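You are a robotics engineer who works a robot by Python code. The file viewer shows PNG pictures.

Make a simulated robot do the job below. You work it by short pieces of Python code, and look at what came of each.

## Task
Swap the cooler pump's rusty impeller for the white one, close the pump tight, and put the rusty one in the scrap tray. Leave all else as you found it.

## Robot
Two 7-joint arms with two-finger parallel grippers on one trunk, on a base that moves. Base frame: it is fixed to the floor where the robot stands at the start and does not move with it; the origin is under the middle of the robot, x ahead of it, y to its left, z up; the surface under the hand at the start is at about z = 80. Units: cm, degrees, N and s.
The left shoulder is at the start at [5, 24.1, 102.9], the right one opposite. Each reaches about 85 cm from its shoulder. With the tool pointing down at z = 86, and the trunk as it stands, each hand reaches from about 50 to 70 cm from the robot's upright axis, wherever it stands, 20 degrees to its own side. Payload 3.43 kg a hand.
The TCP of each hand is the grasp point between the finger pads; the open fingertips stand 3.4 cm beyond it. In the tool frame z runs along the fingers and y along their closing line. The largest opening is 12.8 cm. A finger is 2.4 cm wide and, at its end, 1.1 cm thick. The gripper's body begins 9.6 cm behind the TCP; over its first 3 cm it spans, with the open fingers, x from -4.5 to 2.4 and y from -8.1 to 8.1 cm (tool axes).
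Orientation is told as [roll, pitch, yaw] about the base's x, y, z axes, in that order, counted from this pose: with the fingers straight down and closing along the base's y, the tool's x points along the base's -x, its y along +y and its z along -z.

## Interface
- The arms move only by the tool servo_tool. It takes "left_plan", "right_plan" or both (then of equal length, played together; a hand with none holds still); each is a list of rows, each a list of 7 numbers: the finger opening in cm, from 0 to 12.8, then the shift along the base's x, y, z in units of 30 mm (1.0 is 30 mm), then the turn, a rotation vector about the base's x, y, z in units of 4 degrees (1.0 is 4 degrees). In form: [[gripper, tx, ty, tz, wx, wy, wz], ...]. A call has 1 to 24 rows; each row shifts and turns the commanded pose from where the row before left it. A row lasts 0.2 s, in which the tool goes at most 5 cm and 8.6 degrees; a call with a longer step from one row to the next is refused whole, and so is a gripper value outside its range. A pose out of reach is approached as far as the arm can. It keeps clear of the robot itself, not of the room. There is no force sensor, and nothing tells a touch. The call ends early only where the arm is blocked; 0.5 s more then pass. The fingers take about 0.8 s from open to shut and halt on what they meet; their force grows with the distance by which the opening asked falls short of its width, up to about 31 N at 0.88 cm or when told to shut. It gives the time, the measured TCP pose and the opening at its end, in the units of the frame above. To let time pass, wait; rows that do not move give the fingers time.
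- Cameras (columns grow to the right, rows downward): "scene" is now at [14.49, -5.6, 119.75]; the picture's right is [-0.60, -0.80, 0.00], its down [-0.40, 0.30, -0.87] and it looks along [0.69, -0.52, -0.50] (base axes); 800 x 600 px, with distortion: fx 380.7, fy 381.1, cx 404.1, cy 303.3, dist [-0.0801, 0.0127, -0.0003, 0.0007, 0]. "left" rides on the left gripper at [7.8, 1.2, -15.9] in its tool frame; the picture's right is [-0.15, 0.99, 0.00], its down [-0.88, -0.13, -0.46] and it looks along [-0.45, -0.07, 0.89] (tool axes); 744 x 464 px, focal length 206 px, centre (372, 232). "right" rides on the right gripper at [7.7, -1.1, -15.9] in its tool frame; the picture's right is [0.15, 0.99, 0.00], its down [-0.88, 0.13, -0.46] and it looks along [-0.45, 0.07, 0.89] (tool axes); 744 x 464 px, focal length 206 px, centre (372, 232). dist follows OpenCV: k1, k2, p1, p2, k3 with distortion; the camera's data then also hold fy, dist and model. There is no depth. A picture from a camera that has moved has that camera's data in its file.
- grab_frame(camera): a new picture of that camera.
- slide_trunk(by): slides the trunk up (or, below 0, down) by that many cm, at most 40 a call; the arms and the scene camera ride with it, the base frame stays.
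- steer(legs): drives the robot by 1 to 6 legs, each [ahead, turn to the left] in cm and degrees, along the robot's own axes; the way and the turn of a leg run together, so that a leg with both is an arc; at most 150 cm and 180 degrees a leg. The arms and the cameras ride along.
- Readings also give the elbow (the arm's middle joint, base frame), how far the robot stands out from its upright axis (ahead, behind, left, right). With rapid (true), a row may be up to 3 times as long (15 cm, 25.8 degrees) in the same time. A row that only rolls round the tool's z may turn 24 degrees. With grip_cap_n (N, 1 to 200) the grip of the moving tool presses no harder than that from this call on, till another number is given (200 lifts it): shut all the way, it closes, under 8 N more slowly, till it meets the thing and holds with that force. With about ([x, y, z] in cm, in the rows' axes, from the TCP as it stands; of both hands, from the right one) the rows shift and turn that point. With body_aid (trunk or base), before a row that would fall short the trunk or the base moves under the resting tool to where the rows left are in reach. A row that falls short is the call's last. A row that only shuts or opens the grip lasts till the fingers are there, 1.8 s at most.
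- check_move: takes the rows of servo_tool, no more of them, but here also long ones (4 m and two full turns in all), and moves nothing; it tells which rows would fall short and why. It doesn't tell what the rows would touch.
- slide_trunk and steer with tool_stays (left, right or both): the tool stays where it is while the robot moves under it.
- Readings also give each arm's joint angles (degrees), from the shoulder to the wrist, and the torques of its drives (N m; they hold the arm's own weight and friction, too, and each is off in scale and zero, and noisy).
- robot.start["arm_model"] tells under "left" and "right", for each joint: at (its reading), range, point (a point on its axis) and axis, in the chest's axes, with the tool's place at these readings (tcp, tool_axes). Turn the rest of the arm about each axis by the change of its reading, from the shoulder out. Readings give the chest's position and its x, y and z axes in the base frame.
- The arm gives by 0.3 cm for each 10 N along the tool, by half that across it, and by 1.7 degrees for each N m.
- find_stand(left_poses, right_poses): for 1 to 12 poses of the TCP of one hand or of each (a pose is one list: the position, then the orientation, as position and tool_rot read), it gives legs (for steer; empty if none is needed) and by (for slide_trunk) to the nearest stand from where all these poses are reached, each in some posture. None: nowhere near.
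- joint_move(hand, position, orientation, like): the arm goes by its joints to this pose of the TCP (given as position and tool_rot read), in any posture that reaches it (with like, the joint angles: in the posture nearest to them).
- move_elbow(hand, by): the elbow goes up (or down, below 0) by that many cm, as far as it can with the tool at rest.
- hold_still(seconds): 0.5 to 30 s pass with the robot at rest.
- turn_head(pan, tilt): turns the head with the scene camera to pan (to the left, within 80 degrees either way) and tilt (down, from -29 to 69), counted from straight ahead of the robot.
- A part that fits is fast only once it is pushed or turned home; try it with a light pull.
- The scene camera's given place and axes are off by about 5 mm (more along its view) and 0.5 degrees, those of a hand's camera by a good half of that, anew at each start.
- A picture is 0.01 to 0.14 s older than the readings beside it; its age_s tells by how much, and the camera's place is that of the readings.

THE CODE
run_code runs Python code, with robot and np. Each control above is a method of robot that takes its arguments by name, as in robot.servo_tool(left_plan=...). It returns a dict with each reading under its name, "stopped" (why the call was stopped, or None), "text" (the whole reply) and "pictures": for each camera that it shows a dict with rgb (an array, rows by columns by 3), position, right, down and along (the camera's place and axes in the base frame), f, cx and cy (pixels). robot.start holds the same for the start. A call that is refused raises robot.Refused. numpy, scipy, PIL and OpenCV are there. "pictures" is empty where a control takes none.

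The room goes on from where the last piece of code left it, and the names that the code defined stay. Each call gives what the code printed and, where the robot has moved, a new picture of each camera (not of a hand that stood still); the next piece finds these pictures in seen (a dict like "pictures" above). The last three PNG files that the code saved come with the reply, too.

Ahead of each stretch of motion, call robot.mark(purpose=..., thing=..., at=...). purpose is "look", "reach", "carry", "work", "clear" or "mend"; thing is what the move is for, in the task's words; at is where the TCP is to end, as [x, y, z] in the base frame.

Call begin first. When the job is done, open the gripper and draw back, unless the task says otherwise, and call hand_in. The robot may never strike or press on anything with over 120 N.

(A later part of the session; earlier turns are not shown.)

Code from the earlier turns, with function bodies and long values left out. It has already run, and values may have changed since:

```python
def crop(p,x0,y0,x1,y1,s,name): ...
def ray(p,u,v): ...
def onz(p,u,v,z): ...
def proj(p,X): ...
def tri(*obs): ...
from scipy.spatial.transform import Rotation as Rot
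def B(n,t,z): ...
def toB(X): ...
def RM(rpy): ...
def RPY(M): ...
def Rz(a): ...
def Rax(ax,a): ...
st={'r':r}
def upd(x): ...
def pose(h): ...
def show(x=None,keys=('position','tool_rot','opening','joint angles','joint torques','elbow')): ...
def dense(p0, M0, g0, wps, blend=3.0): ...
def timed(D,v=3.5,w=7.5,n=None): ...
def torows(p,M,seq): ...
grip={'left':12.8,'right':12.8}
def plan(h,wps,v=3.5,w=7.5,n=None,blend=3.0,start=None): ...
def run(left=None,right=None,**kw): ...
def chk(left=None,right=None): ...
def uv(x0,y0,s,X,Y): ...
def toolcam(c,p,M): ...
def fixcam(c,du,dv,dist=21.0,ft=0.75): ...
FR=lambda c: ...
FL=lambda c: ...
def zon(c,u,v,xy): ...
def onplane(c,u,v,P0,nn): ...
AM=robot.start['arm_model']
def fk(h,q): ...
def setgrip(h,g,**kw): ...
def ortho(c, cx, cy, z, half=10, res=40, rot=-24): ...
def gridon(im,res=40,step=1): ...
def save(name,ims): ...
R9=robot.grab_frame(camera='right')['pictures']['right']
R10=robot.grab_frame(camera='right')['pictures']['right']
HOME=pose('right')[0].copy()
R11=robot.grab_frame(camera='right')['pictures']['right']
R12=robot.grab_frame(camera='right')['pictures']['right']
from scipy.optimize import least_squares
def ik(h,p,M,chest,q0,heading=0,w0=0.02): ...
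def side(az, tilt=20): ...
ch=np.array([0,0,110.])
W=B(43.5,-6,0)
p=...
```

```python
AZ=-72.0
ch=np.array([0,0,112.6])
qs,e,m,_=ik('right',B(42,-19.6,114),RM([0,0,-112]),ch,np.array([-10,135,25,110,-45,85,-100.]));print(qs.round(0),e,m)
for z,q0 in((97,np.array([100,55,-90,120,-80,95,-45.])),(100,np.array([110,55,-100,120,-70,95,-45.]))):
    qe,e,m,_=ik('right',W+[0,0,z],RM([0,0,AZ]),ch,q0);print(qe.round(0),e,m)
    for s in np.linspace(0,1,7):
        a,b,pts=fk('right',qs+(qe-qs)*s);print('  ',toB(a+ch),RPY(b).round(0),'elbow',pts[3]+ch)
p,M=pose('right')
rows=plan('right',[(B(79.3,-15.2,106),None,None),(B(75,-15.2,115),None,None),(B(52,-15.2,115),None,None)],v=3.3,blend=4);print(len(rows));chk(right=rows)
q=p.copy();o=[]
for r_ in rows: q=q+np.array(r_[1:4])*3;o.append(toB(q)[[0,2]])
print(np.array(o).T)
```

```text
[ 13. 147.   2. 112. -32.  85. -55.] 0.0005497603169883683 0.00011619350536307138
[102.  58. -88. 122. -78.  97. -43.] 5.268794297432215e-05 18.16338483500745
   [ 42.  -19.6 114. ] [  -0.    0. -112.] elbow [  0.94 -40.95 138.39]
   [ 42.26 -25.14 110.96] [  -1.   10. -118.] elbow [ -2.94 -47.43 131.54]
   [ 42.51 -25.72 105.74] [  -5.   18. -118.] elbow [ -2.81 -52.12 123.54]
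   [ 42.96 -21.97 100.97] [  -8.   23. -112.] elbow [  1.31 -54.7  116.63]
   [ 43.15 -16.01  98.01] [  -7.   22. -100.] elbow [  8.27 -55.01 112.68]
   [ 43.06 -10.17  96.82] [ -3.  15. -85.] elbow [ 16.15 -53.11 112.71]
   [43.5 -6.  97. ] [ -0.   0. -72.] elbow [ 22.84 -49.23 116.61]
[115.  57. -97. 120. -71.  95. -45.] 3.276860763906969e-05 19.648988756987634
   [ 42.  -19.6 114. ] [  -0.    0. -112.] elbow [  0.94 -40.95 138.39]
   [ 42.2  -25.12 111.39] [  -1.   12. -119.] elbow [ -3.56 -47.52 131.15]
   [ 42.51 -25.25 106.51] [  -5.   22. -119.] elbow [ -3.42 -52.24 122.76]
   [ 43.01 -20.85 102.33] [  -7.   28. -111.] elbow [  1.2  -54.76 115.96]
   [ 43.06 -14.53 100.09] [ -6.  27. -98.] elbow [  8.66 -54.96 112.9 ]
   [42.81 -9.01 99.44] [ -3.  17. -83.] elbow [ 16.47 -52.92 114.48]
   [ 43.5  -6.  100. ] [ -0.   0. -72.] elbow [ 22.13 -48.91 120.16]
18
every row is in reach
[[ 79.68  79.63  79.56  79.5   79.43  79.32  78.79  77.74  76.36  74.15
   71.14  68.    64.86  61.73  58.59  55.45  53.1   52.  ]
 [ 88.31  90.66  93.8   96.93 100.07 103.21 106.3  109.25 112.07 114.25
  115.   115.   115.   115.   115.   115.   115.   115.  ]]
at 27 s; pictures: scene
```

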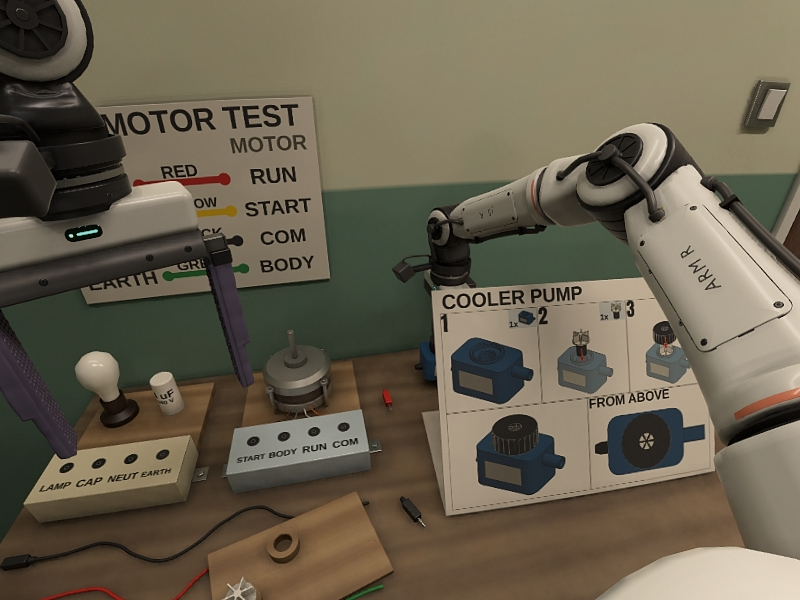

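```python
robot.mark(purpose="carry",thing="cooler pump",at=list(B(52,-15.2,115)))
x=run(right=rows);show();print([l for l in x['text'].split('\n') if 'reach' in l or 'short' in l])
if abs(x['right_position'][2]-115)<1 and x['right_opening']>5.5:
    robot.mark(purpose="carry",thing="cooler pump",at=list(B(52,-15.2,115)-[11,0,0]))
    upd(robot.steer(legs=[[-11,0]]));show()
```

```text
t 30.9 stopped None | base [10.85, 0.17, -0.1] chest [11.11, 0.08, 112.49]
  left position=[54.93, -3.07, 109.91] tool_rot=[0.0, 0.0, 0.1] opening=12.8 joint angles=[103.7, 0.4, -67.6, 71.0, 96.5, -115.4, 74.9] joint torques=[13.38, 0.93, 6.0, -0.23, 0.03, -0.11, -0.01] elbow=[45.63, 22.44, 120.68] B [ 51.43  19.54 109.91]
  right position=[41.5, -34.9, 115.04] tool_rot=[0.0, 0.0, -111.9] opening=5.78 joint angles=[8.3, 129.2, 19.9, 110.5, -43.0, 98.8, -39.5] joint torques=[5.78, 7.42, 4.65, -5.72, 0.08, 0.12, 0.02] elbow=[14.85, -47.92, 132.18] B [ 52.11 -15.   115.04]
[]
t 32.4 stopped None | base [0.09, 0.18, 0.0] chest [0.22, -0.05, 112.29]
  left position=[44.14, -3.08, 109.88] tool_rot=[0.0, 0.0, 0.1] opening=12.8 joint angles=[103.7, 0.4, -67.6, 71.0, 96.5, -115.4, 74.9] joint torques=[13.14, 0.45, 6.09, -0.05, 0.01, -0.13, 0.02] elbow=[35.17, 22.49, 120.23] B [ 41.58  15.14 109.88]
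  right position=[30.66, -34.95, 115.1] tool_rot=[0.1, 0.0, -111.9] opening=5.78 joint angles=[8.4, 129.2, 19.9, 110.5, -43.0, 98.8, -39.5] joint torques=[5.59, 6.58, 4.46, -5.16, -0.08, -0.07, 0.13] elbow=[4.21, -47.84, 132.81] B [ 42.22 -19.46 115.1 ]
at 32 s; pictures: scene, right, left
```

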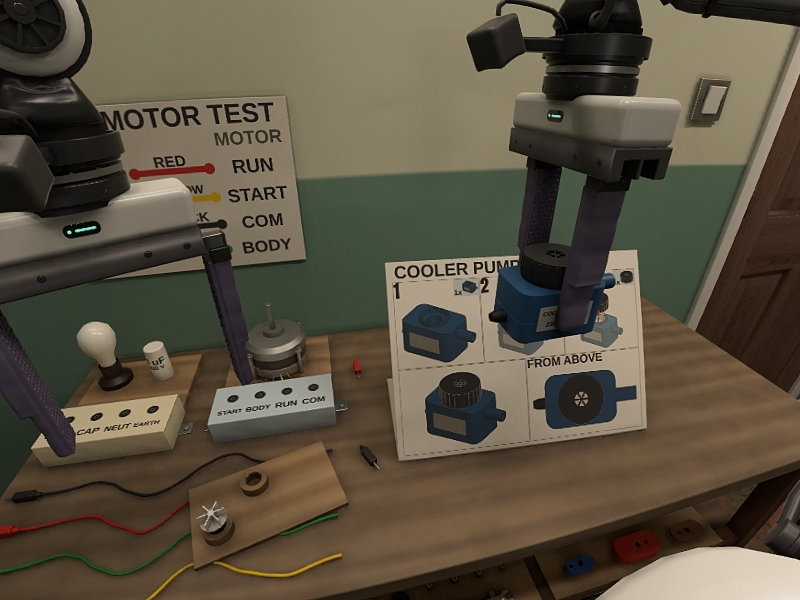

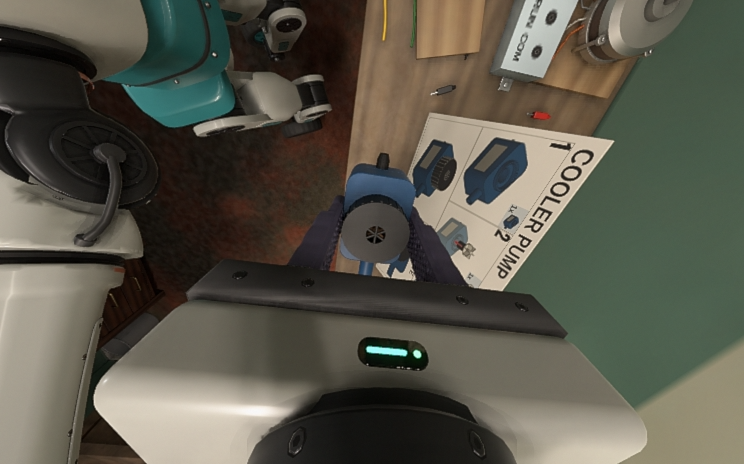

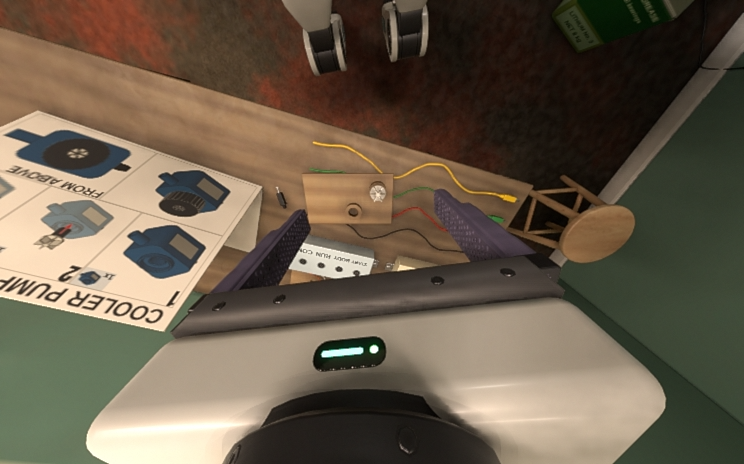

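```python
S13=seen['scene'];L13=seen['left'];R13=seen['right']
W=B(44,-6,0);print(W)
ch=np.array(st['r']['chest position'])
qe,e,m,_=ik('right',W+[0,0,98],RM([0,0,AZ]),ch,np.array([105,55,-95,120,-75,95,-45.]));print(qe)
robot.mark(purpose="carry",thing="cooler pump",at=list(W+[0,0,98]))
x=upd(robot.joint_move(hand='right',position=list(map(float,W+[0,0,98])),orientation=[0,0,AZ],like=list(map(float,qe))));show()
```

```text
[ 37.76 -23.38   0.  ]
[108.3   57.31 -92.73 120.3  -75.04  95.93 -44.48]
Traceback (most recent call last):
  File "code28", line 7, in <module>
    x=upd(robot.joint_move(hand='right',position=list(map(float,W+[0,0,98])),orientation=[0,0,AZ],like=list(map(float,qe))));show()
          ~~~~~~~~~~~~~~~~^^^^^^^^^^^^^^^^^^^^^^^^^^^^^^^^^^^^^^^^^^^^^^^^^^^^^^^^^^^^^^^^^^^^^^^^^^^^^^^^^^^^^^^^^^^^^^^^^
Refused: it found no way there; nothing moved
at 32 s; pictures: scene
```

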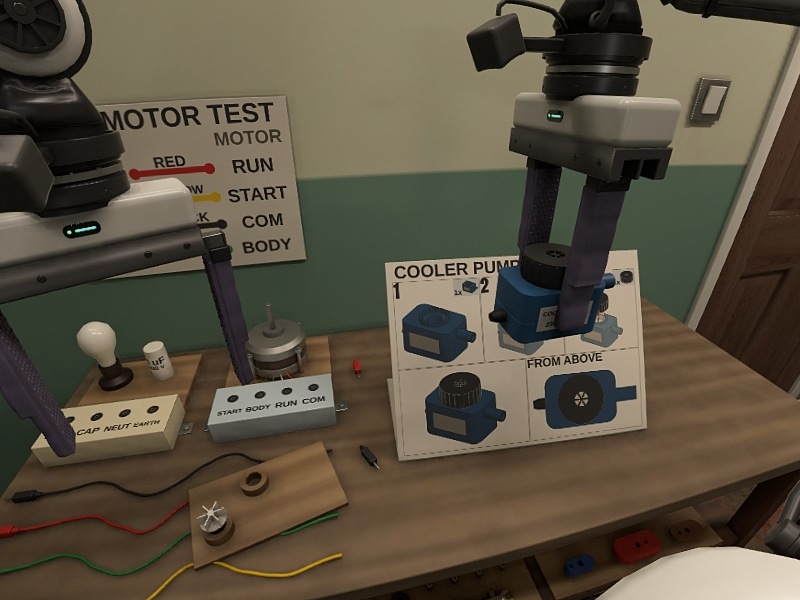

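```python
qs=np.array(st['r']['right_joint angles'])
for s in np.linspace(0,1,7):
    a,b,pts=fk('right',qs+(qe-qs)*s);print('  ',toB(a+ch),RPY(b).round(0),'elbow',pts[3]+ch)
done=False
for (n_,t_,z_,yaw) in((44,-11,99,-80),(43,-15,101,-90),(42,-19,104,-100)):
    P_=B(n_,t_,z_)
    qe,e,m,_=ik('right',P_,RM([0,0,yaw]),ch,np.array([100,62,-85,120,-72,100,-45.]));print(qe.round(0),m)
    robot.mark(purpose="carry",thing="cooler pump",at=list(P_))
    try:
        x=upd(robot.joint_move(hand='right',position=list(map(float,P_)),orientation=[0,0,yaw],like=list(map(float,qe))));show();done=True;break
    except robot.Refused as ex: print(ex)
```

```text
[ 42.24 -19.44 114.95] [   0.   -0. -112.] elbow [  4.14 -47.76 132.47]
   [ 43.28 -23.94 111.35] [  -1.    9. -118.] elbow [  1.01 -51.72 126.01]
   [ 44.03 -23.81 106.43] [  -4.   17. -117.] elbow [  1.61 -54.24 119.2 ]
   [ 44.53 -19.77 102.25] [  -6.   21. -110.] elbow [  5.58 -55.19 113.96]
   [ 44.4  -13.96  99.69] [ -5.  21. -98.] elbow [ 11.63 -54.56 111.75]
   [43.84 -8.79 98.42] [ -2.  14. -84.] elbow [ 17.96 -52.48 113.21]
   [44. -6. 98.] [ -0.  -0. -72.] elbow [ 22.74 -49.18 117.98]
[103.  67. -84. 123. -75. 102. -41.] 12.697003618891827
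it found no way there; nothing moved
[106.  74. -81. 126. -72. 107. -35.] 8.459724074293845
it found no way there; nothing moved
[110.  80. -78. 126. -67. 113. -29.] 1.965784322452322
it found no way there; nothing moved
at 32 s; pictures: scene
```

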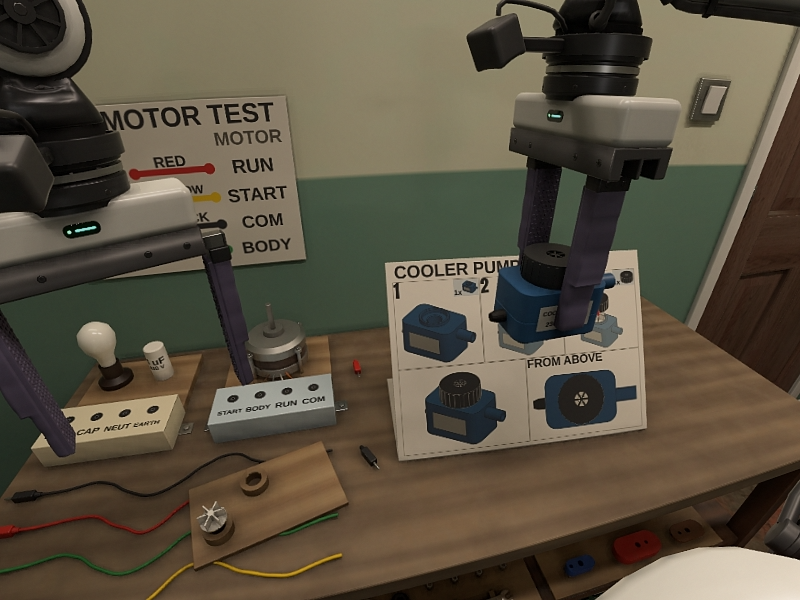

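```python
ua=Rz(AZ)[:,0]
ML=side(AZ,20);zl=ML[:,2]
HOLD=W-2.0*ua+[0,0,82.8]
pre=HOLD-17*zl+[0,0,3];print(HOLD,pre)
grip['left']=12.8
lrows=plan('left',[(pre,ML,9.5)]);print(len(lrows));chk(left=lrows)
lrows2=plan('left',[(pre,ML,9.5),(HOLD-6*zl,None,None),(HOLD,None,None)]);print(len(lrows2));chk(left=lrows2[:24]) 
rrows=plan('right',[(W+[0,0,95],RM([0,0,AZ]),None),(W+[0,0,85.2],None,None)]);chk(right=rrows)
def track(h,seq,chest,q,heading=0):
    for p_,M_,g in seq:
        q,e,m,pts=ik(h,p_,M_,chest,q,heading)
        print(q.round(0),round(e,2),round(m),'elb',pts[3].round(0),'tcp',p_.round(0))
    return q
q=track('left',timed(dense(*pose('left'),12.8,[(pre,ML,9.5),(HOLD,None,None)]))[::2],ch,np.array(st['r']['left_joint angles']))
```

```text
[ 37.14 -21.48  82.8 ] [32.2  -6.28 91.61]
19
every row is in reach
24
every row is in reach
every row is in reach
[ 103.    1.  -67.   72.   97. -115.   77.] 0.0 0 elb [ 35.  23. 120.] tcp [ 44.  -3. 110.]
[  98.    6.  -65.   78.  100. -110.   90.] 0.0 5 elb [ 36.  25. 117.] tcp [ 43.  -3. 108.]
[  91.   11.  -62.   87.  102. -102.  102.] 0.0 13 elb [ 36.  28. 114.] tcp [ 41.  -4. 105.]
[ 84.  17. -60.  96. 101. -94. 115.] 0.0 21 elb [ 35.  32. 110.] tcp [ 40.  -4. 103.]
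[ 76.  23. -59. 106.  99. -84. 126.] 0.0 31 elb [ 34.  35. 106.] tcp [ 38.  -5. 101.]
[ 67.  29. -57. 115.  93. -73. 137.] 0.0 29 elb [ 31.  38. 102.] tcp [37. -5. 99.]
[ 57.  34. -57. 124.  84. -62. 149.] 0.0 20 elb [28. 40. 99.] tcp [36. -5. 97.]
[ 44.  37. -55. 131.  70. -53. 163.] 0.0 9 elb [24. 41. 95.] tcp [34. -6. 95.]
[ 24.  34. -49. 137.  52. -51. 172.] 0.0 0 elb [17. 40. 89.] tcp [33. -6. 93.]
[ 16.  24. -50. 131.  40. -49. 172.] 0.0 0 elb [14. 35. 85.] tcp [ 33. -10.  89.]
[ 17.  15. -55. 118.  36. -45. 169.] 0.0 3 elb [15. 30. 84.] tcp [ 35. -16.  86.]
[ 19.   7. -58. 106.  34. -40. 167.] 0.0 5 elb [16. 26. 83.] tcp [ 37. -20.  83.]
at 32 s; pictures: scene
```

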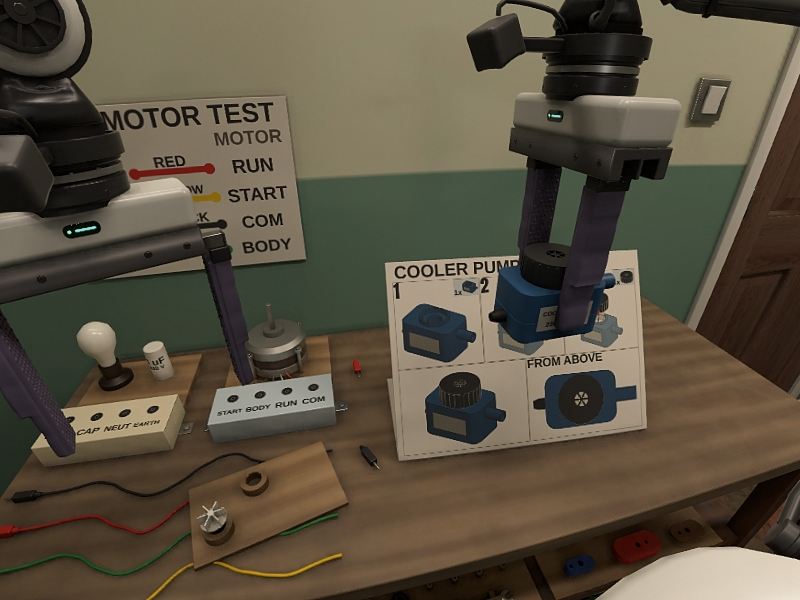

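```python
AZ=-78.0
ua=Rz(AZ)[:,0];ML=side(AZ,20);zl=ML[:,2]
HOLD=W-2.0*ua+[0,0,82.8]
pre=HOLD-14*zl+[0,0,2.5];print(HOLD,pre)
lrows=plan('left',[(pre,ML,9.5)]);chk(left=lrows)
robot.mark(purpose="reach",thing="cooler pump (to hold its body)",at=list(pre))
x=run(left=lrows);show();print([l for l in x['text'].split('\n') if 'reach' in l or 'short' in l])
robot.mark(purpose="look",thing="work place and white impeller",at=list(pre))
upd(robot.turn_head(pan=-25,tilt=52))
```

```text
[ 37.34 -21.42  82.8 ] [34.6  -8.55 90.09]
every row is in reach
t 36.7 stopped None | base [0.04, 0.18, 0.0] chest [0.27, -0.09, 112.48]
  left position=[34.6, -8.59, 90.19] tool_rot=[-0.5, 70.0, 101.5] opening=9.5 joint angles=[32.1, 35.0, -60.3, 127.5, 54.8, -37.6, 172.3] joint torques=[8.27, -0.27, 5.09, 4.45, 0.12, 0.94, 0.02] elbow=[19.85, 40.45, 90.66] B [35.1   6.23 90.19]
  right position=[30.64, -34.95, 115.08] tool_rot=[0.1, 0.0, -111.9] opening=5.78 joint angles=[8.4, 129.1, 19.8, 110.6, -43.1, 98.7, -39.4] joint torques=[5.43, 6.8, 4.63, -5.51, 0.01, 0.05, 0.07] elbow=[4.21, -47.84, 132.81] B [ 42.21 -19.47 115.08]
[]
at 38 s; pictures: scene, left
```

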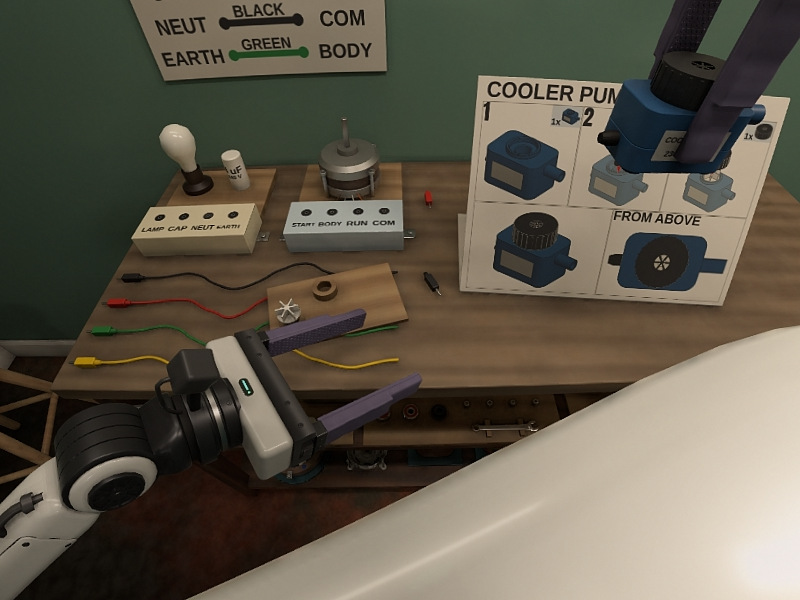

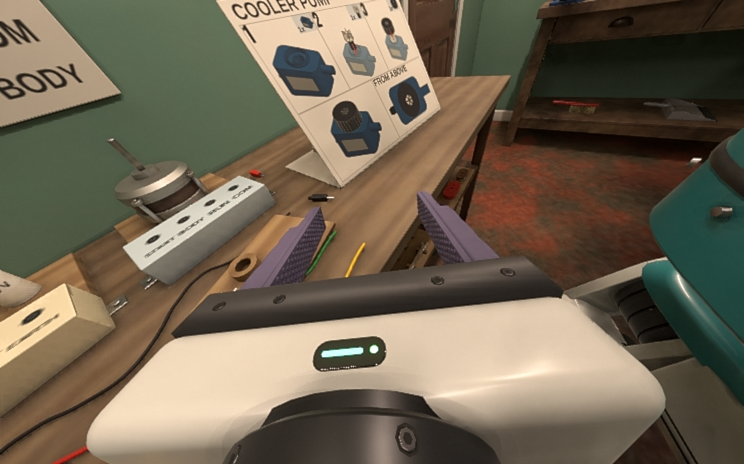

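```python
S14=seen['scene']
ch=np.array(st['r']['chest position'])
done=False
for (n_,t_,z_,yaw) in((44,-8,98,-80),(43,-13,101,-90)):
    P_=B(n_,t_,z_)
    qe,e,m,_=ik('right',P_,RM([0,0,yaw]),ch,np.array([100,62,-85,120,-72,100,-45.]));print(qe.round(0),m)
    robot.mark(purpose="carry",thing="cooler pump",at=list(P_))
    try:
        x=upd(robot.joint_move(hand='right',position=list(map(float,P_)),orientation=[0,0,yaw],like=list(map(float,qe))));show();done=True;break
    except robot.Refused as ex: print(ex)
if not done:
    rrows=plan('right',[(W+[0,-1,98],RM([0,0,AZ]),None),(W+[0,0,85.2],None,None)]);chk(right=rrows)
    q=track('right',timed(dense(*pose('right'),0,[(W+[0,-1,98],RM([0,0,AZ]),None),(W+[0,0,85.2],None,None)]))[::2],ch,np.array(st['r']['right_joint angles']))
```

```text
[102.  61. -85. 122. -77. 100. -38.] 15.232124261277733
it found no way there; nothing moved
[106.  70. -82. 125. -72. 105. -32.] 9.796566342870065
it found no way there; nothing moved
every row is in reach
[  7. 129.  20. 112. -43.  97. -40.] 0.0 18 elb [  5. -48. 133.] tcp [ 31. -34. 114.]
[ -1. 130.  23. 117. -46.  88. -44.] 0.0 17 elb [  8. -48. 133.] tcp [ 33. -31. 109.]
[-13. 133.  27. 120. -49.  77. -49.] 0.0 14 elb [ 12. -46. 133.] tcp [ 35. -28. 104.]
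[-25. 138.  31. 121. -54.  67. -54.] 0.0 9 elb [ 17. -44. 133.] tcp [ 37. -25.  99.]
[-35. 141.  29. 123. -61.  56. -50.] 0.0 6 elb [ 21. -43. 132.] tcp [ 38. -24.  92.]
[-43. 145.  26. 123. -69.  47. -44.] 0.0 2 elb [ 24. -41. 130.] tcp [ 38. -23.  86.]
at 38 s; pictures: scene
```

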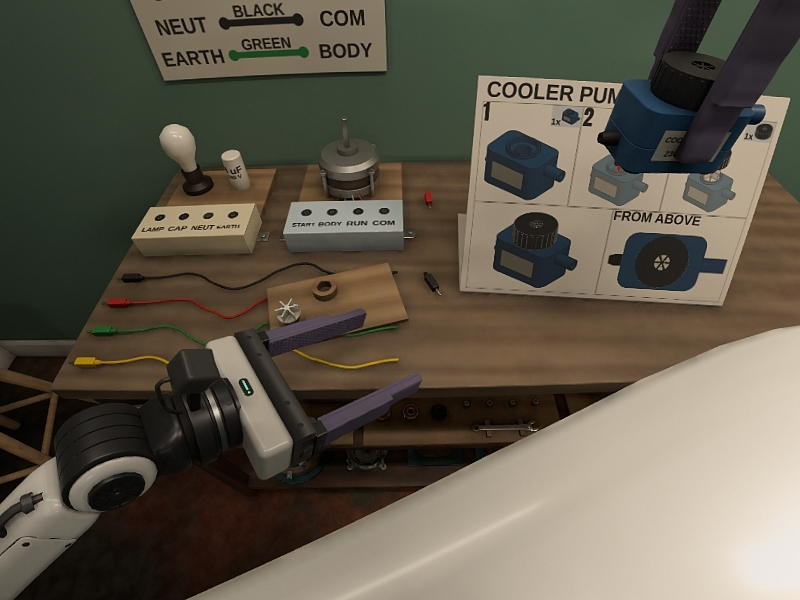

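```python
robot.mark(purpose="carry",thing="cooler pump",at=list(W+[0,0,85.2]))
rrows=plan('right',[(W+[0,-1,97],RM([0,0,AZ]),None),(W+[0,0,86.2],None,None)],v=3.0)
x=run(right=rrows);show();print([l for l in x['text'].split('\n') if 'reach' in l or 'short' in l])
```

```text
t 41.5 stopped None | base [0.04, 0.18, 0.0] chest [0.28, -0.08, 112.47]
  left position=[34.61, -8.58, 90.19] tool_rot=[-0.5, 70.0, 101.5] opening=9.5 joint angles=[32.2, 35.0, -60.3, 127.5, 54.8, -37.7, 172.3] joint torques=[7.87, 0.13, 5.26, 4.55, 0.08, 0.95, -0.01] elbow=[20.23, 40.3, 90.65] B [35.11  6.24 90.19]
  right position=[38.06, -23.45, 86.22] tool_rot=[0.3, -0.1, -78.1] opening=5.78 joint angles=[-49.2, 137.6, 34.5, 122.6, -75.9, 54.7, -40.8] joint torques=[10.88, 3.05, 5.13, -2.11, 0.04, 0.08, 0.05] elbow=[24.17, -44.01, 126.77] B [44.31 -5.94 86.22]
[]
at 42 s; pictures: scene, right
```

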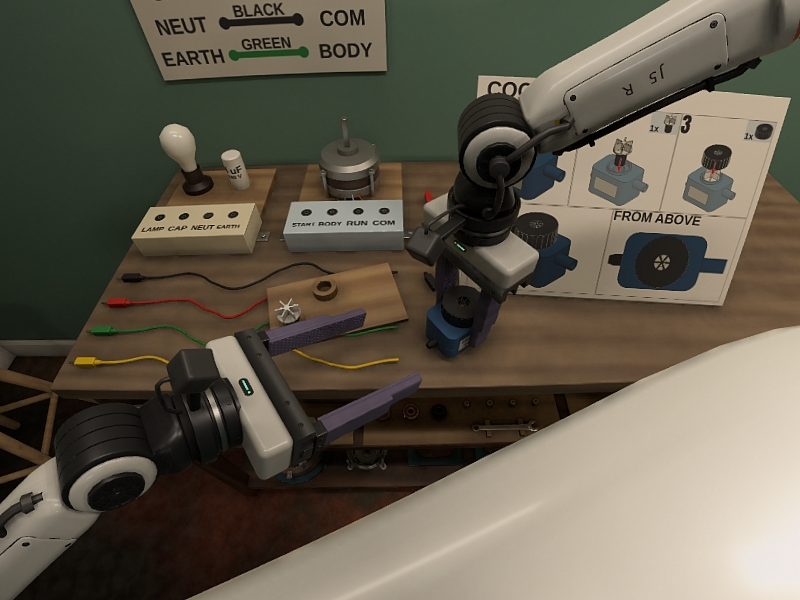

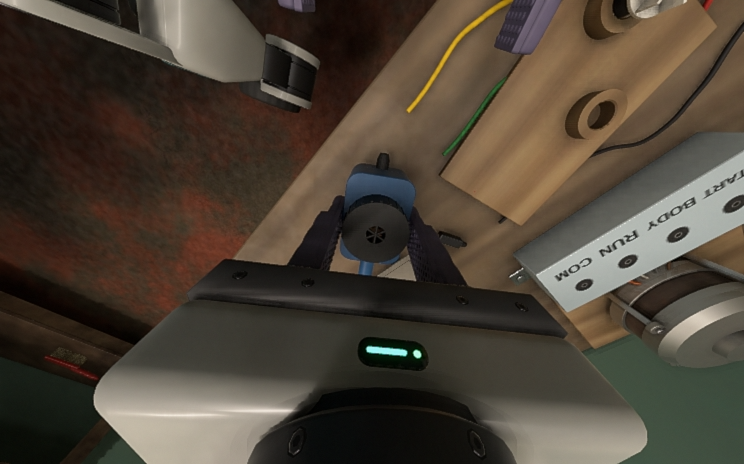

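```python
R15=seen['right']
p,M=pose('right')
robot.mark(purpose="carry",thing="cooler pump",at=[p[0],p[1],85.1])
run(right=plan('right',[([p[0],p[1],85.1],None,None)],v=0.5));show()
R16=robot.grab_frame(camera='right')['pictures']['right']
L16=robot.grab_frame(camera='left')['pictures']['left']
PW=pose('right')[0].copy()
crop(L16,310,130,440,250,8,'a.png')
crop(np.hstack([R12['rgb'][130:290,310:440],R16['rgb'][130:290,310:440]]),0,0,260,160,5,'b.png')
```

```text
t 42.6 stopped None | base [0.04, 0.17, 0.0] chest [0.24, -0.08, 112.49]
  left position=[34.58, -8.58, 90.21] tool_rot=[-0.6, 70.0, 101.4] opening=9.5 joint angles=[32.2, 35.0, -60.3, 127.5, 54.8, -37.6, 172.3] joint torques=[7.64, -0.11, 5.2, 4.27, 0.12, 1.01, -0.03] elbow=[20.14, 40.58, 90.7] B [35.08  6.23 90.21]
  right position=[37.89, -23.38, 85.19] tool_rot=[0.2, -0.1, -78.0] opening=5.78 joint angles=[-50.6, 138.3, 34.0, 122.5, -77.2, 53.4, -39.9] joint torques=[9.35, 2.07, 3.71, -1.28, -0.22, -0.45, 0.08] elbow=[24.66, -43.74, 126.39] B [44.12 -5.95 85.19]
at 43 s; pictures: scene, right, a.png, b.png
```

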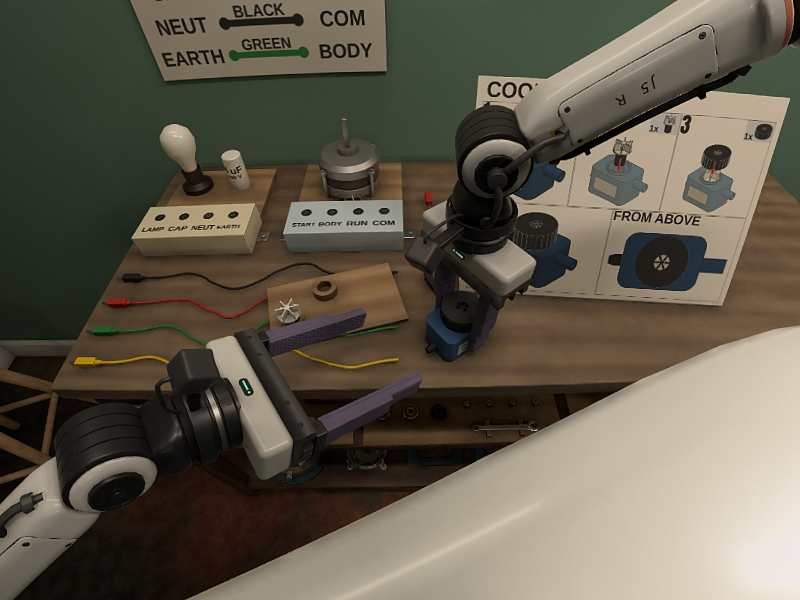

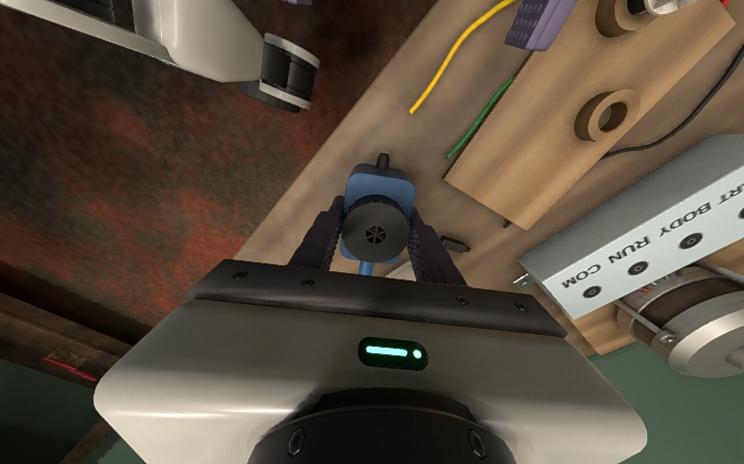

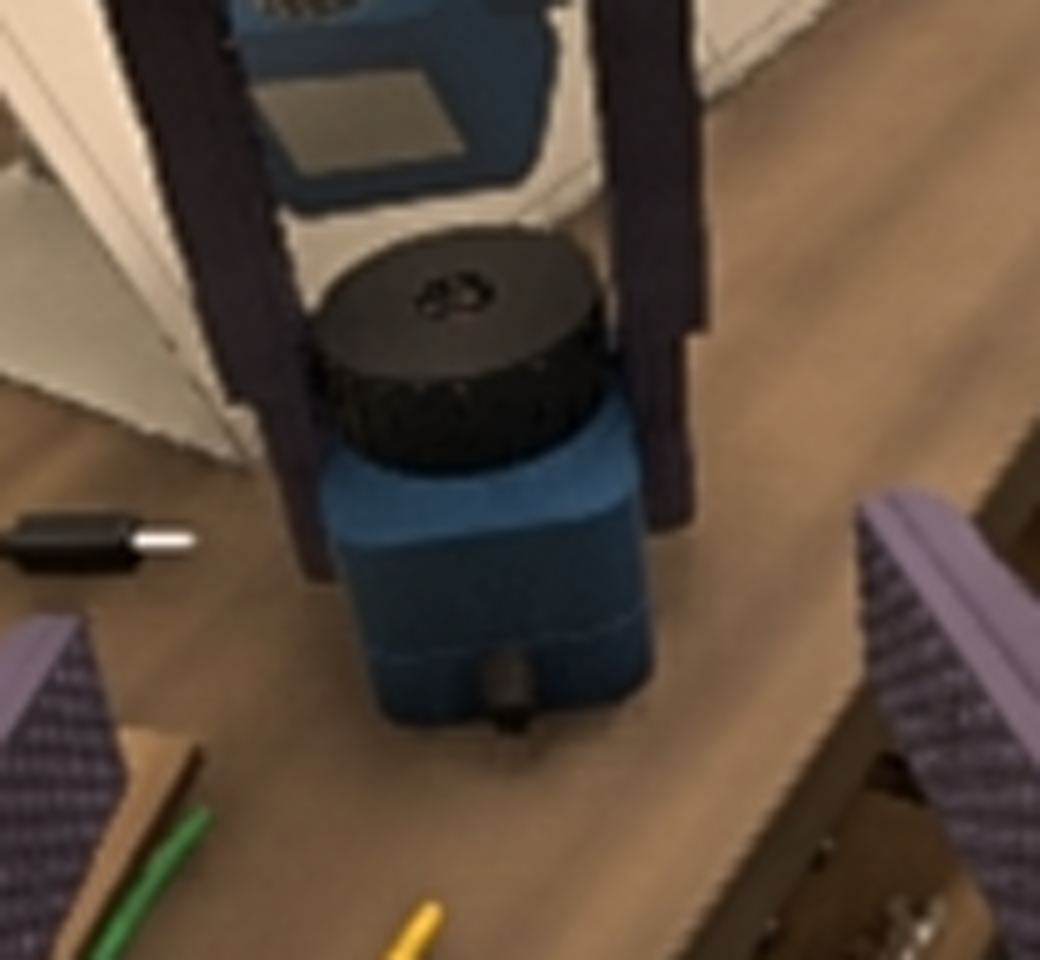

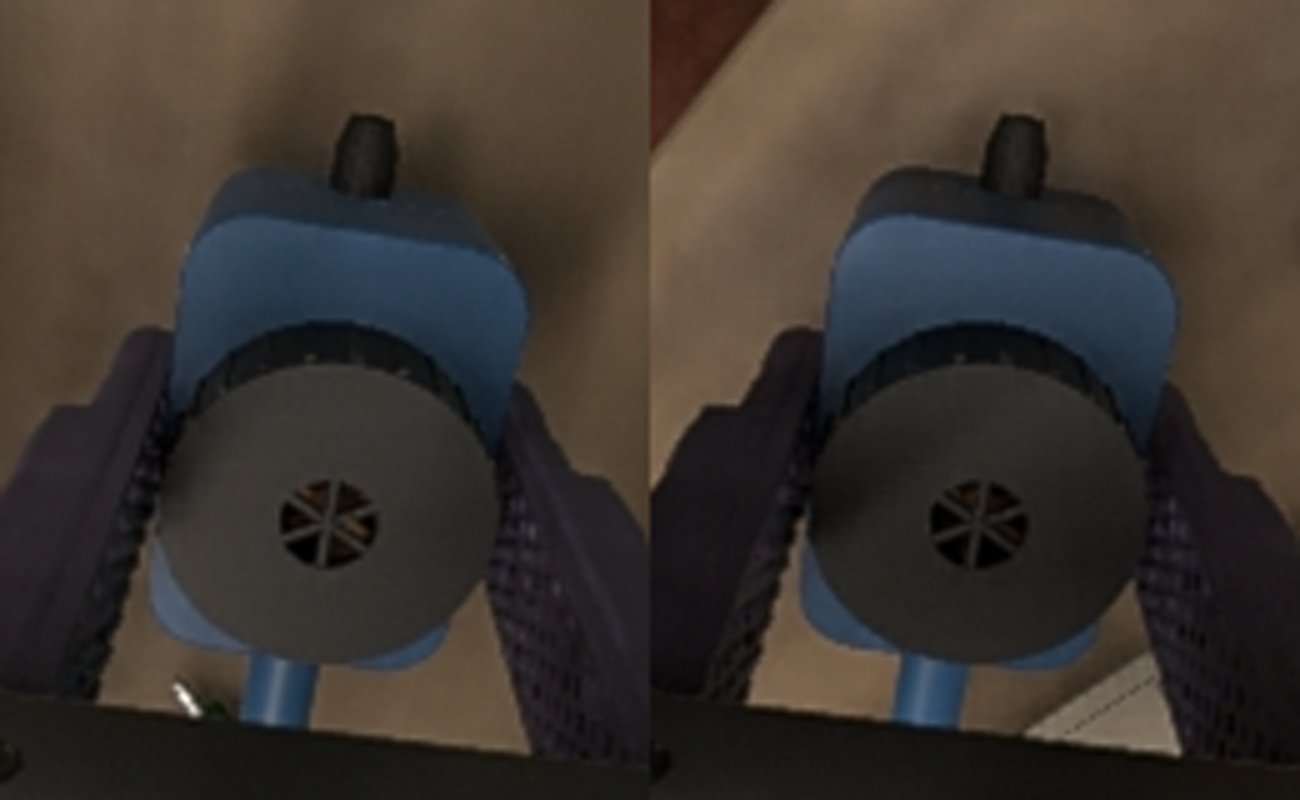

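```python
ub=Rz(AZ)[:,1];Cw=np.array([PW[0],PW[1],0])
def sidept(c,u,v,d):
    X=onplane(c,u,v,Cw+d*ua,ua);return round((X-Cw)@ub,2),round(X[2],2)
for nm,q,d in(('capc',(455,293),0),('captopnear',(465,383),-2.68),('capbotnear',(475,473),-2.68),('bodytop',(490,532),-4.15),('bodybot',(520,718),-4.15),('ftipL',(320,581),-1.15),('ftipR',(670,530),-1.15)):
    print(nm,sidept(FL(L16),*uv(310,130,8,*q),d),sidept(L16,*uv(310,130,8,*q),d))
p,M=pose('right')
c16=uv(310,130,5,328,525)
for cc in(R16,FR(R16)):
    print([ (onz(cc,*c16,z)-p).round(2) for z in(86.8,87.0,87.2)])
    q=[onz(cc,*uv(310,130,5,*q),87.0) for q in((160,515),(497,520),(335,363),(322,663))];print(np.linalg.norm(q[0]-q[1]),np.linalg.norm(q[2]-q[3]))
    q=np.array([onz(cc,*uv(310,130,5,*q),84.8)-Cw for q in((183,280),(150,575),(528,320),(355,228))]);print(q@ua,q@ub)
```

```text
capc (np.float64(0.05), np.float64(87.07)) (np.float64(0.31), np.float64(87.54))
captopnear (np.float64(0.0), np.float64(86.87)) (np.float64(0.26), np.float64(87.35))
capbotnear (np.float64(0.11), np.float64(84.99)) (np.float64(0.37), np.float64(85.49))
bodytop (np.float64(-0.06), np.float64(84.75)) (np.float64(0.2), np.float64(85.25))
bodybot (np.float64(0.0), np.float64(80.13)) (np.float64(0.27), np.float64(80.71))
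ftipL (np.float64(3.71), np.float64(81.84)) (np.float64(3.94), np.float64(82.38))
ftipR (np.float64(-3.45), np.float64(81.85)) (np.float64(-3.14), np.float64(82.39))
[array([0.21, 0.27, 1.61]), array([0.17, 0.37, 1.81]), array([0.12, 0.47, 2.01])]
5.156676904455801 5.186847986545843
[-3.17  2.32 -3.35 -4.38] [-2.49 -2.59  3.07  0.06]
[array([ 0.06, -0.15,  1.61]), array([ 0.02, -0.06,  1.81]), array([-0.02,  0.04,  2.01])]
5.207546782396559 5.2498526005925825
[-2.82  2.74 -2.99 -4.03] [-2.75 -2.85  2.85 -0.17]
at 43 s; pictures: none, as the robot has not moved
```

```python
def wait_rows(h,n,g=None): return [[grip[h] if g is None else g,0,0,0,0,0,0] for _ in range(n)]
def roll_rows(g,deg,step=22):
    n=int(np.ceil(abs(deg)/step))+1;u=np.ones(n)
    if n>2:u[0]=u[-1]=0.5
    u=u/u.sum()*deg
    return [[g,0,0,0,0,0,float(a/4)] for a in u]
def notes(x): print([l for l in x['text'].split('\n') if 'reach' in l or 'short' in l or 'allow' in l])
HOLD=Cw-2.0*ua+[0,0,82.8]
p,M=pose('right')
grip['right']=7.6
rr=wait_rows('right',2,7.6)+plan('right',[([p[0],p[1],89.1],RM([0,0,AZ]),7.6)],v=1.6)
nr=len(rr)
rr+=roll_rows(7.6,-196)
ll=wait_rows('left',nr-2)+plan('left',[(HOLD-7*zl,ML,8.4),(HOLD,ML,8.0)],v=1.6,blend=2)
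print(len(rr),len(ll))
n=max(len(rr),len(ll));chk(left=ll+wait_rows('left',n-len(ll),8.0),right=rr+wait_rows('right',n-len(rr),7.6))
```

```text
16 16
every row is in reach
at 43 s; pictures: scene
```

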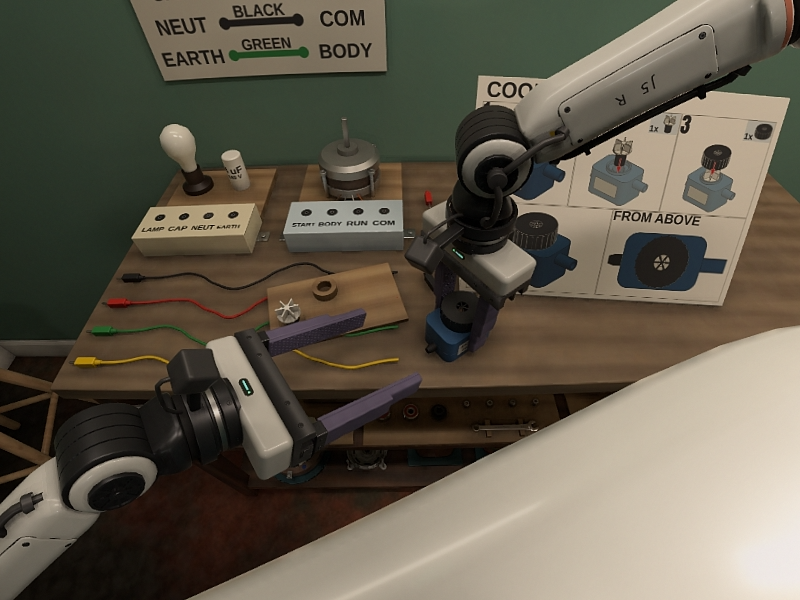

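```python
robot.mark(purpose="reach",thing="pump body (left hand) and its cap (right hand)",at=list(HOLD))
x=run(left=ll,right=rr);show();notes(x)
R17=robot.grab_frame(camera='right')['pictures']['right']
L17=robot.grab_frame(camera='left')['pictures']['left']
crop(L17,290,110,460,280,6,'a.png');crop(R17,290,120,460,290,6,'b.png')
```

```text
t 47.5 stopped None | base [0.04, 0.18, 0.0] chest [0.21, 0.03, 112.35]
  left position=[37.56, -21.46, 82.79] tool_rot=[0.1, 70.1, 102.0] opening=8.09 joint angles=[21.5, 4.8, -55.7, 99.3, 48.2, -41.0, 152.5] joint torques=[7.51, -4.63, 3.36, 6.06, 0.33, 0.82, 0.01] elbow=[17.51, 25.08, 83.78] B [43.04 -4.33 82.79]
  right position=[37.79, -23.39, 88.95] tool_rot=[-0.2, -0.1, 85.7] opening=7.59 joint angles=[-43.2, 138.2, 33.2, 123.4, -70.2, 56.1, 152.8] joint torques=[9.24, 2.9, 4.16, -2.28, -0.01, 0.08, 0.02] elbow=[22.76, -44.2, 128.7] B [44.04 -6.   88.95]
["left joints allow a turn about the tool's z of: [360.0, -30.0]", "right joints allow a turn about the tool's z of: [20.0, -330.0]"]
at 48 s; pictures: scene, right, left, a.png, b.png
```

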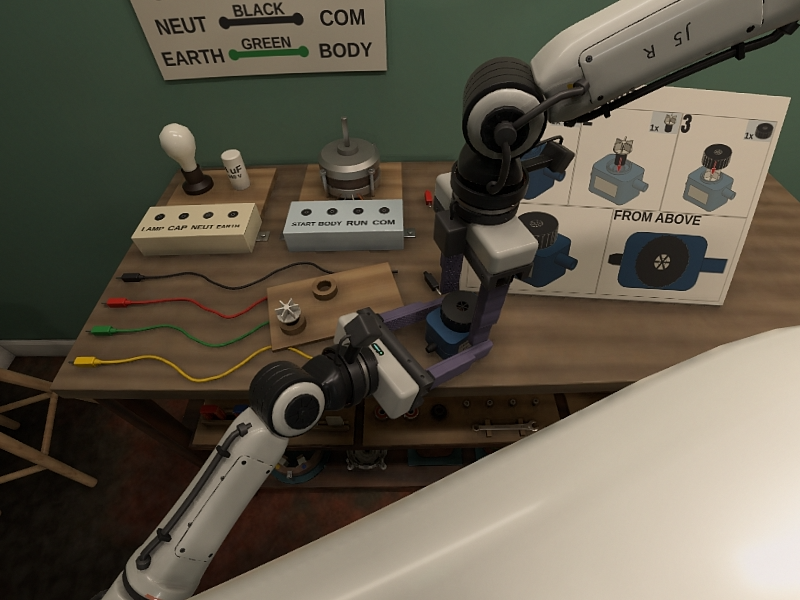

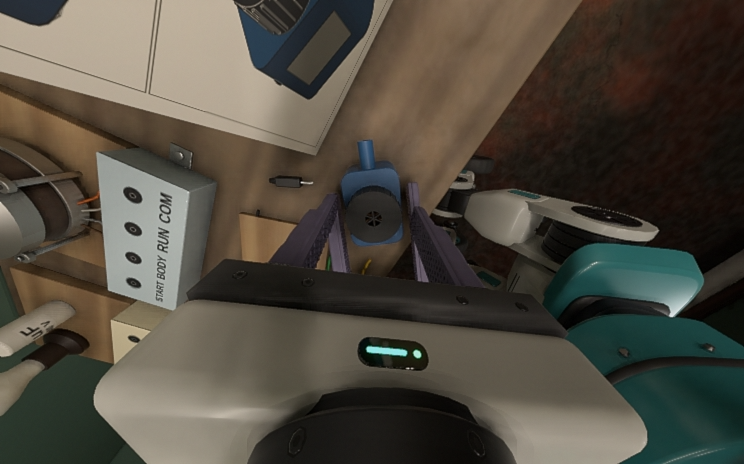

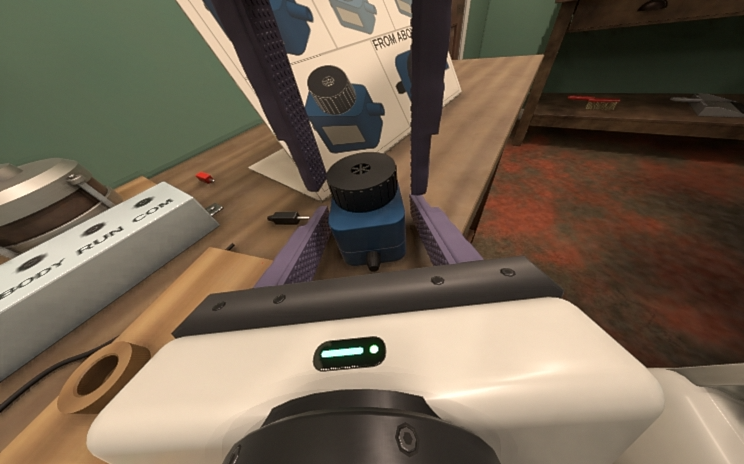

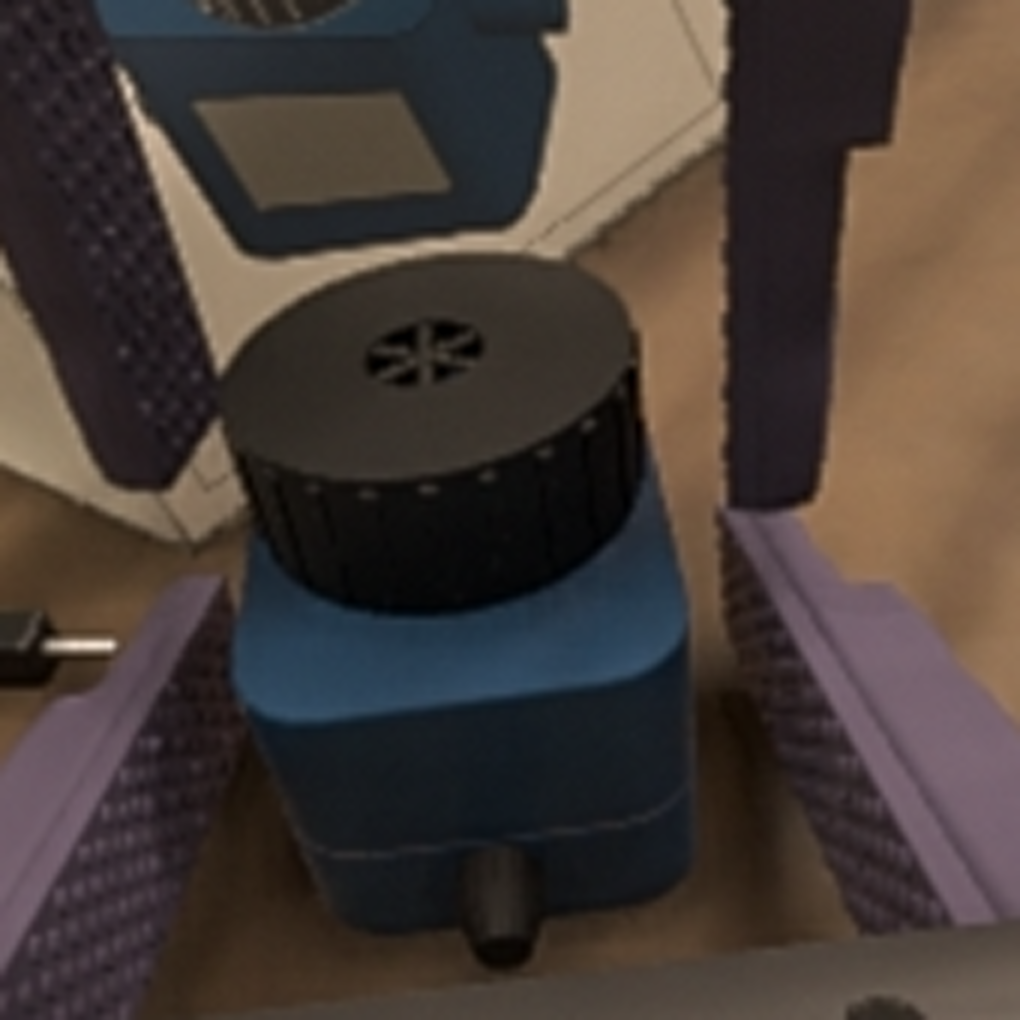

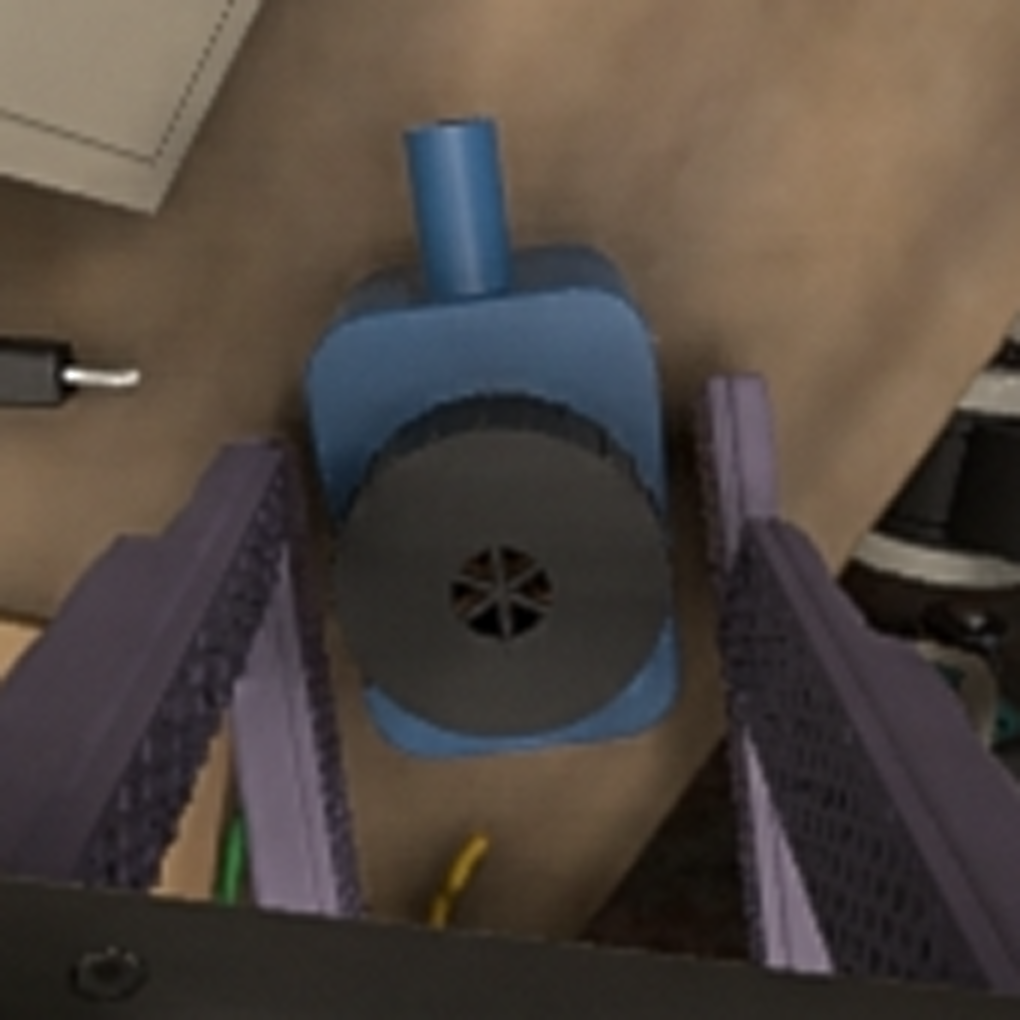

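```python
c17=uv(290,120,6,502,593)
print('axis from two views',tri((FR(R16),*c16),(FR(R17),*c17)),onz(FR(R16),*c16,86.95),onz(FR(R17),*c17,86.95))
print('left',onz(FL(L17),*uv(290,110,6,425,354),86.95))
robot.mark(purpose="reach",thing="pump body (hold it)",at=list(HOLD))
setgrip('left',0);show()
R18=robot.grab_frame(camera='right')['pictures']['right']
L18=robot.grab_frame(camera='left')['pictures']['left']
crop(R18,335,175,415,255,12,'b.png');crop(L18,320,140,420,240,10,'a.png')
```

```text
axis from two views (array([ 37.94, -23.3 ,  87.23]), [0.07, 0.07]) [ 37.92 -23.46  86.95] [ 38.   -23.16  86.95]
left [ 37.95 -23.32  86.95]
t 49.3 stopped None | base [0.04, 0.18, 0.0] chest [0.22, 0.02, 112.35]
  left position=[37.6, -21.44, 82.77] tool_rot=[0.2, 69.9, 102.2] opening=5.78 joint angles=[21.4, 4.7, -55.6, 99.3, 47.8, -41.3, 152.8] joint torques=[9.47, -6.81, 4.19, 7.12, 0.34, 1.42, 0.08] elbow=[17.45, 25.29, 83.83] B [43.07 -4.29 82.77]
  right position=[37.8, -23.4, 88.94] tool_rot=[-0.2, -0.1, 85.7] opening=7.59 joint angles=[-43.2, 138.2, 33.2, 123.4, -70.2, 56.1, 152.7] joint torques=[9.6, 3.06, 3.99, -2.15, -0.03, 0.06, 0.09] elbow=[22.76, -44.2, 128.7] B [44.05 -6.   88.94]
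at 49 s; pictures: scene, left, b.png, a.png
```

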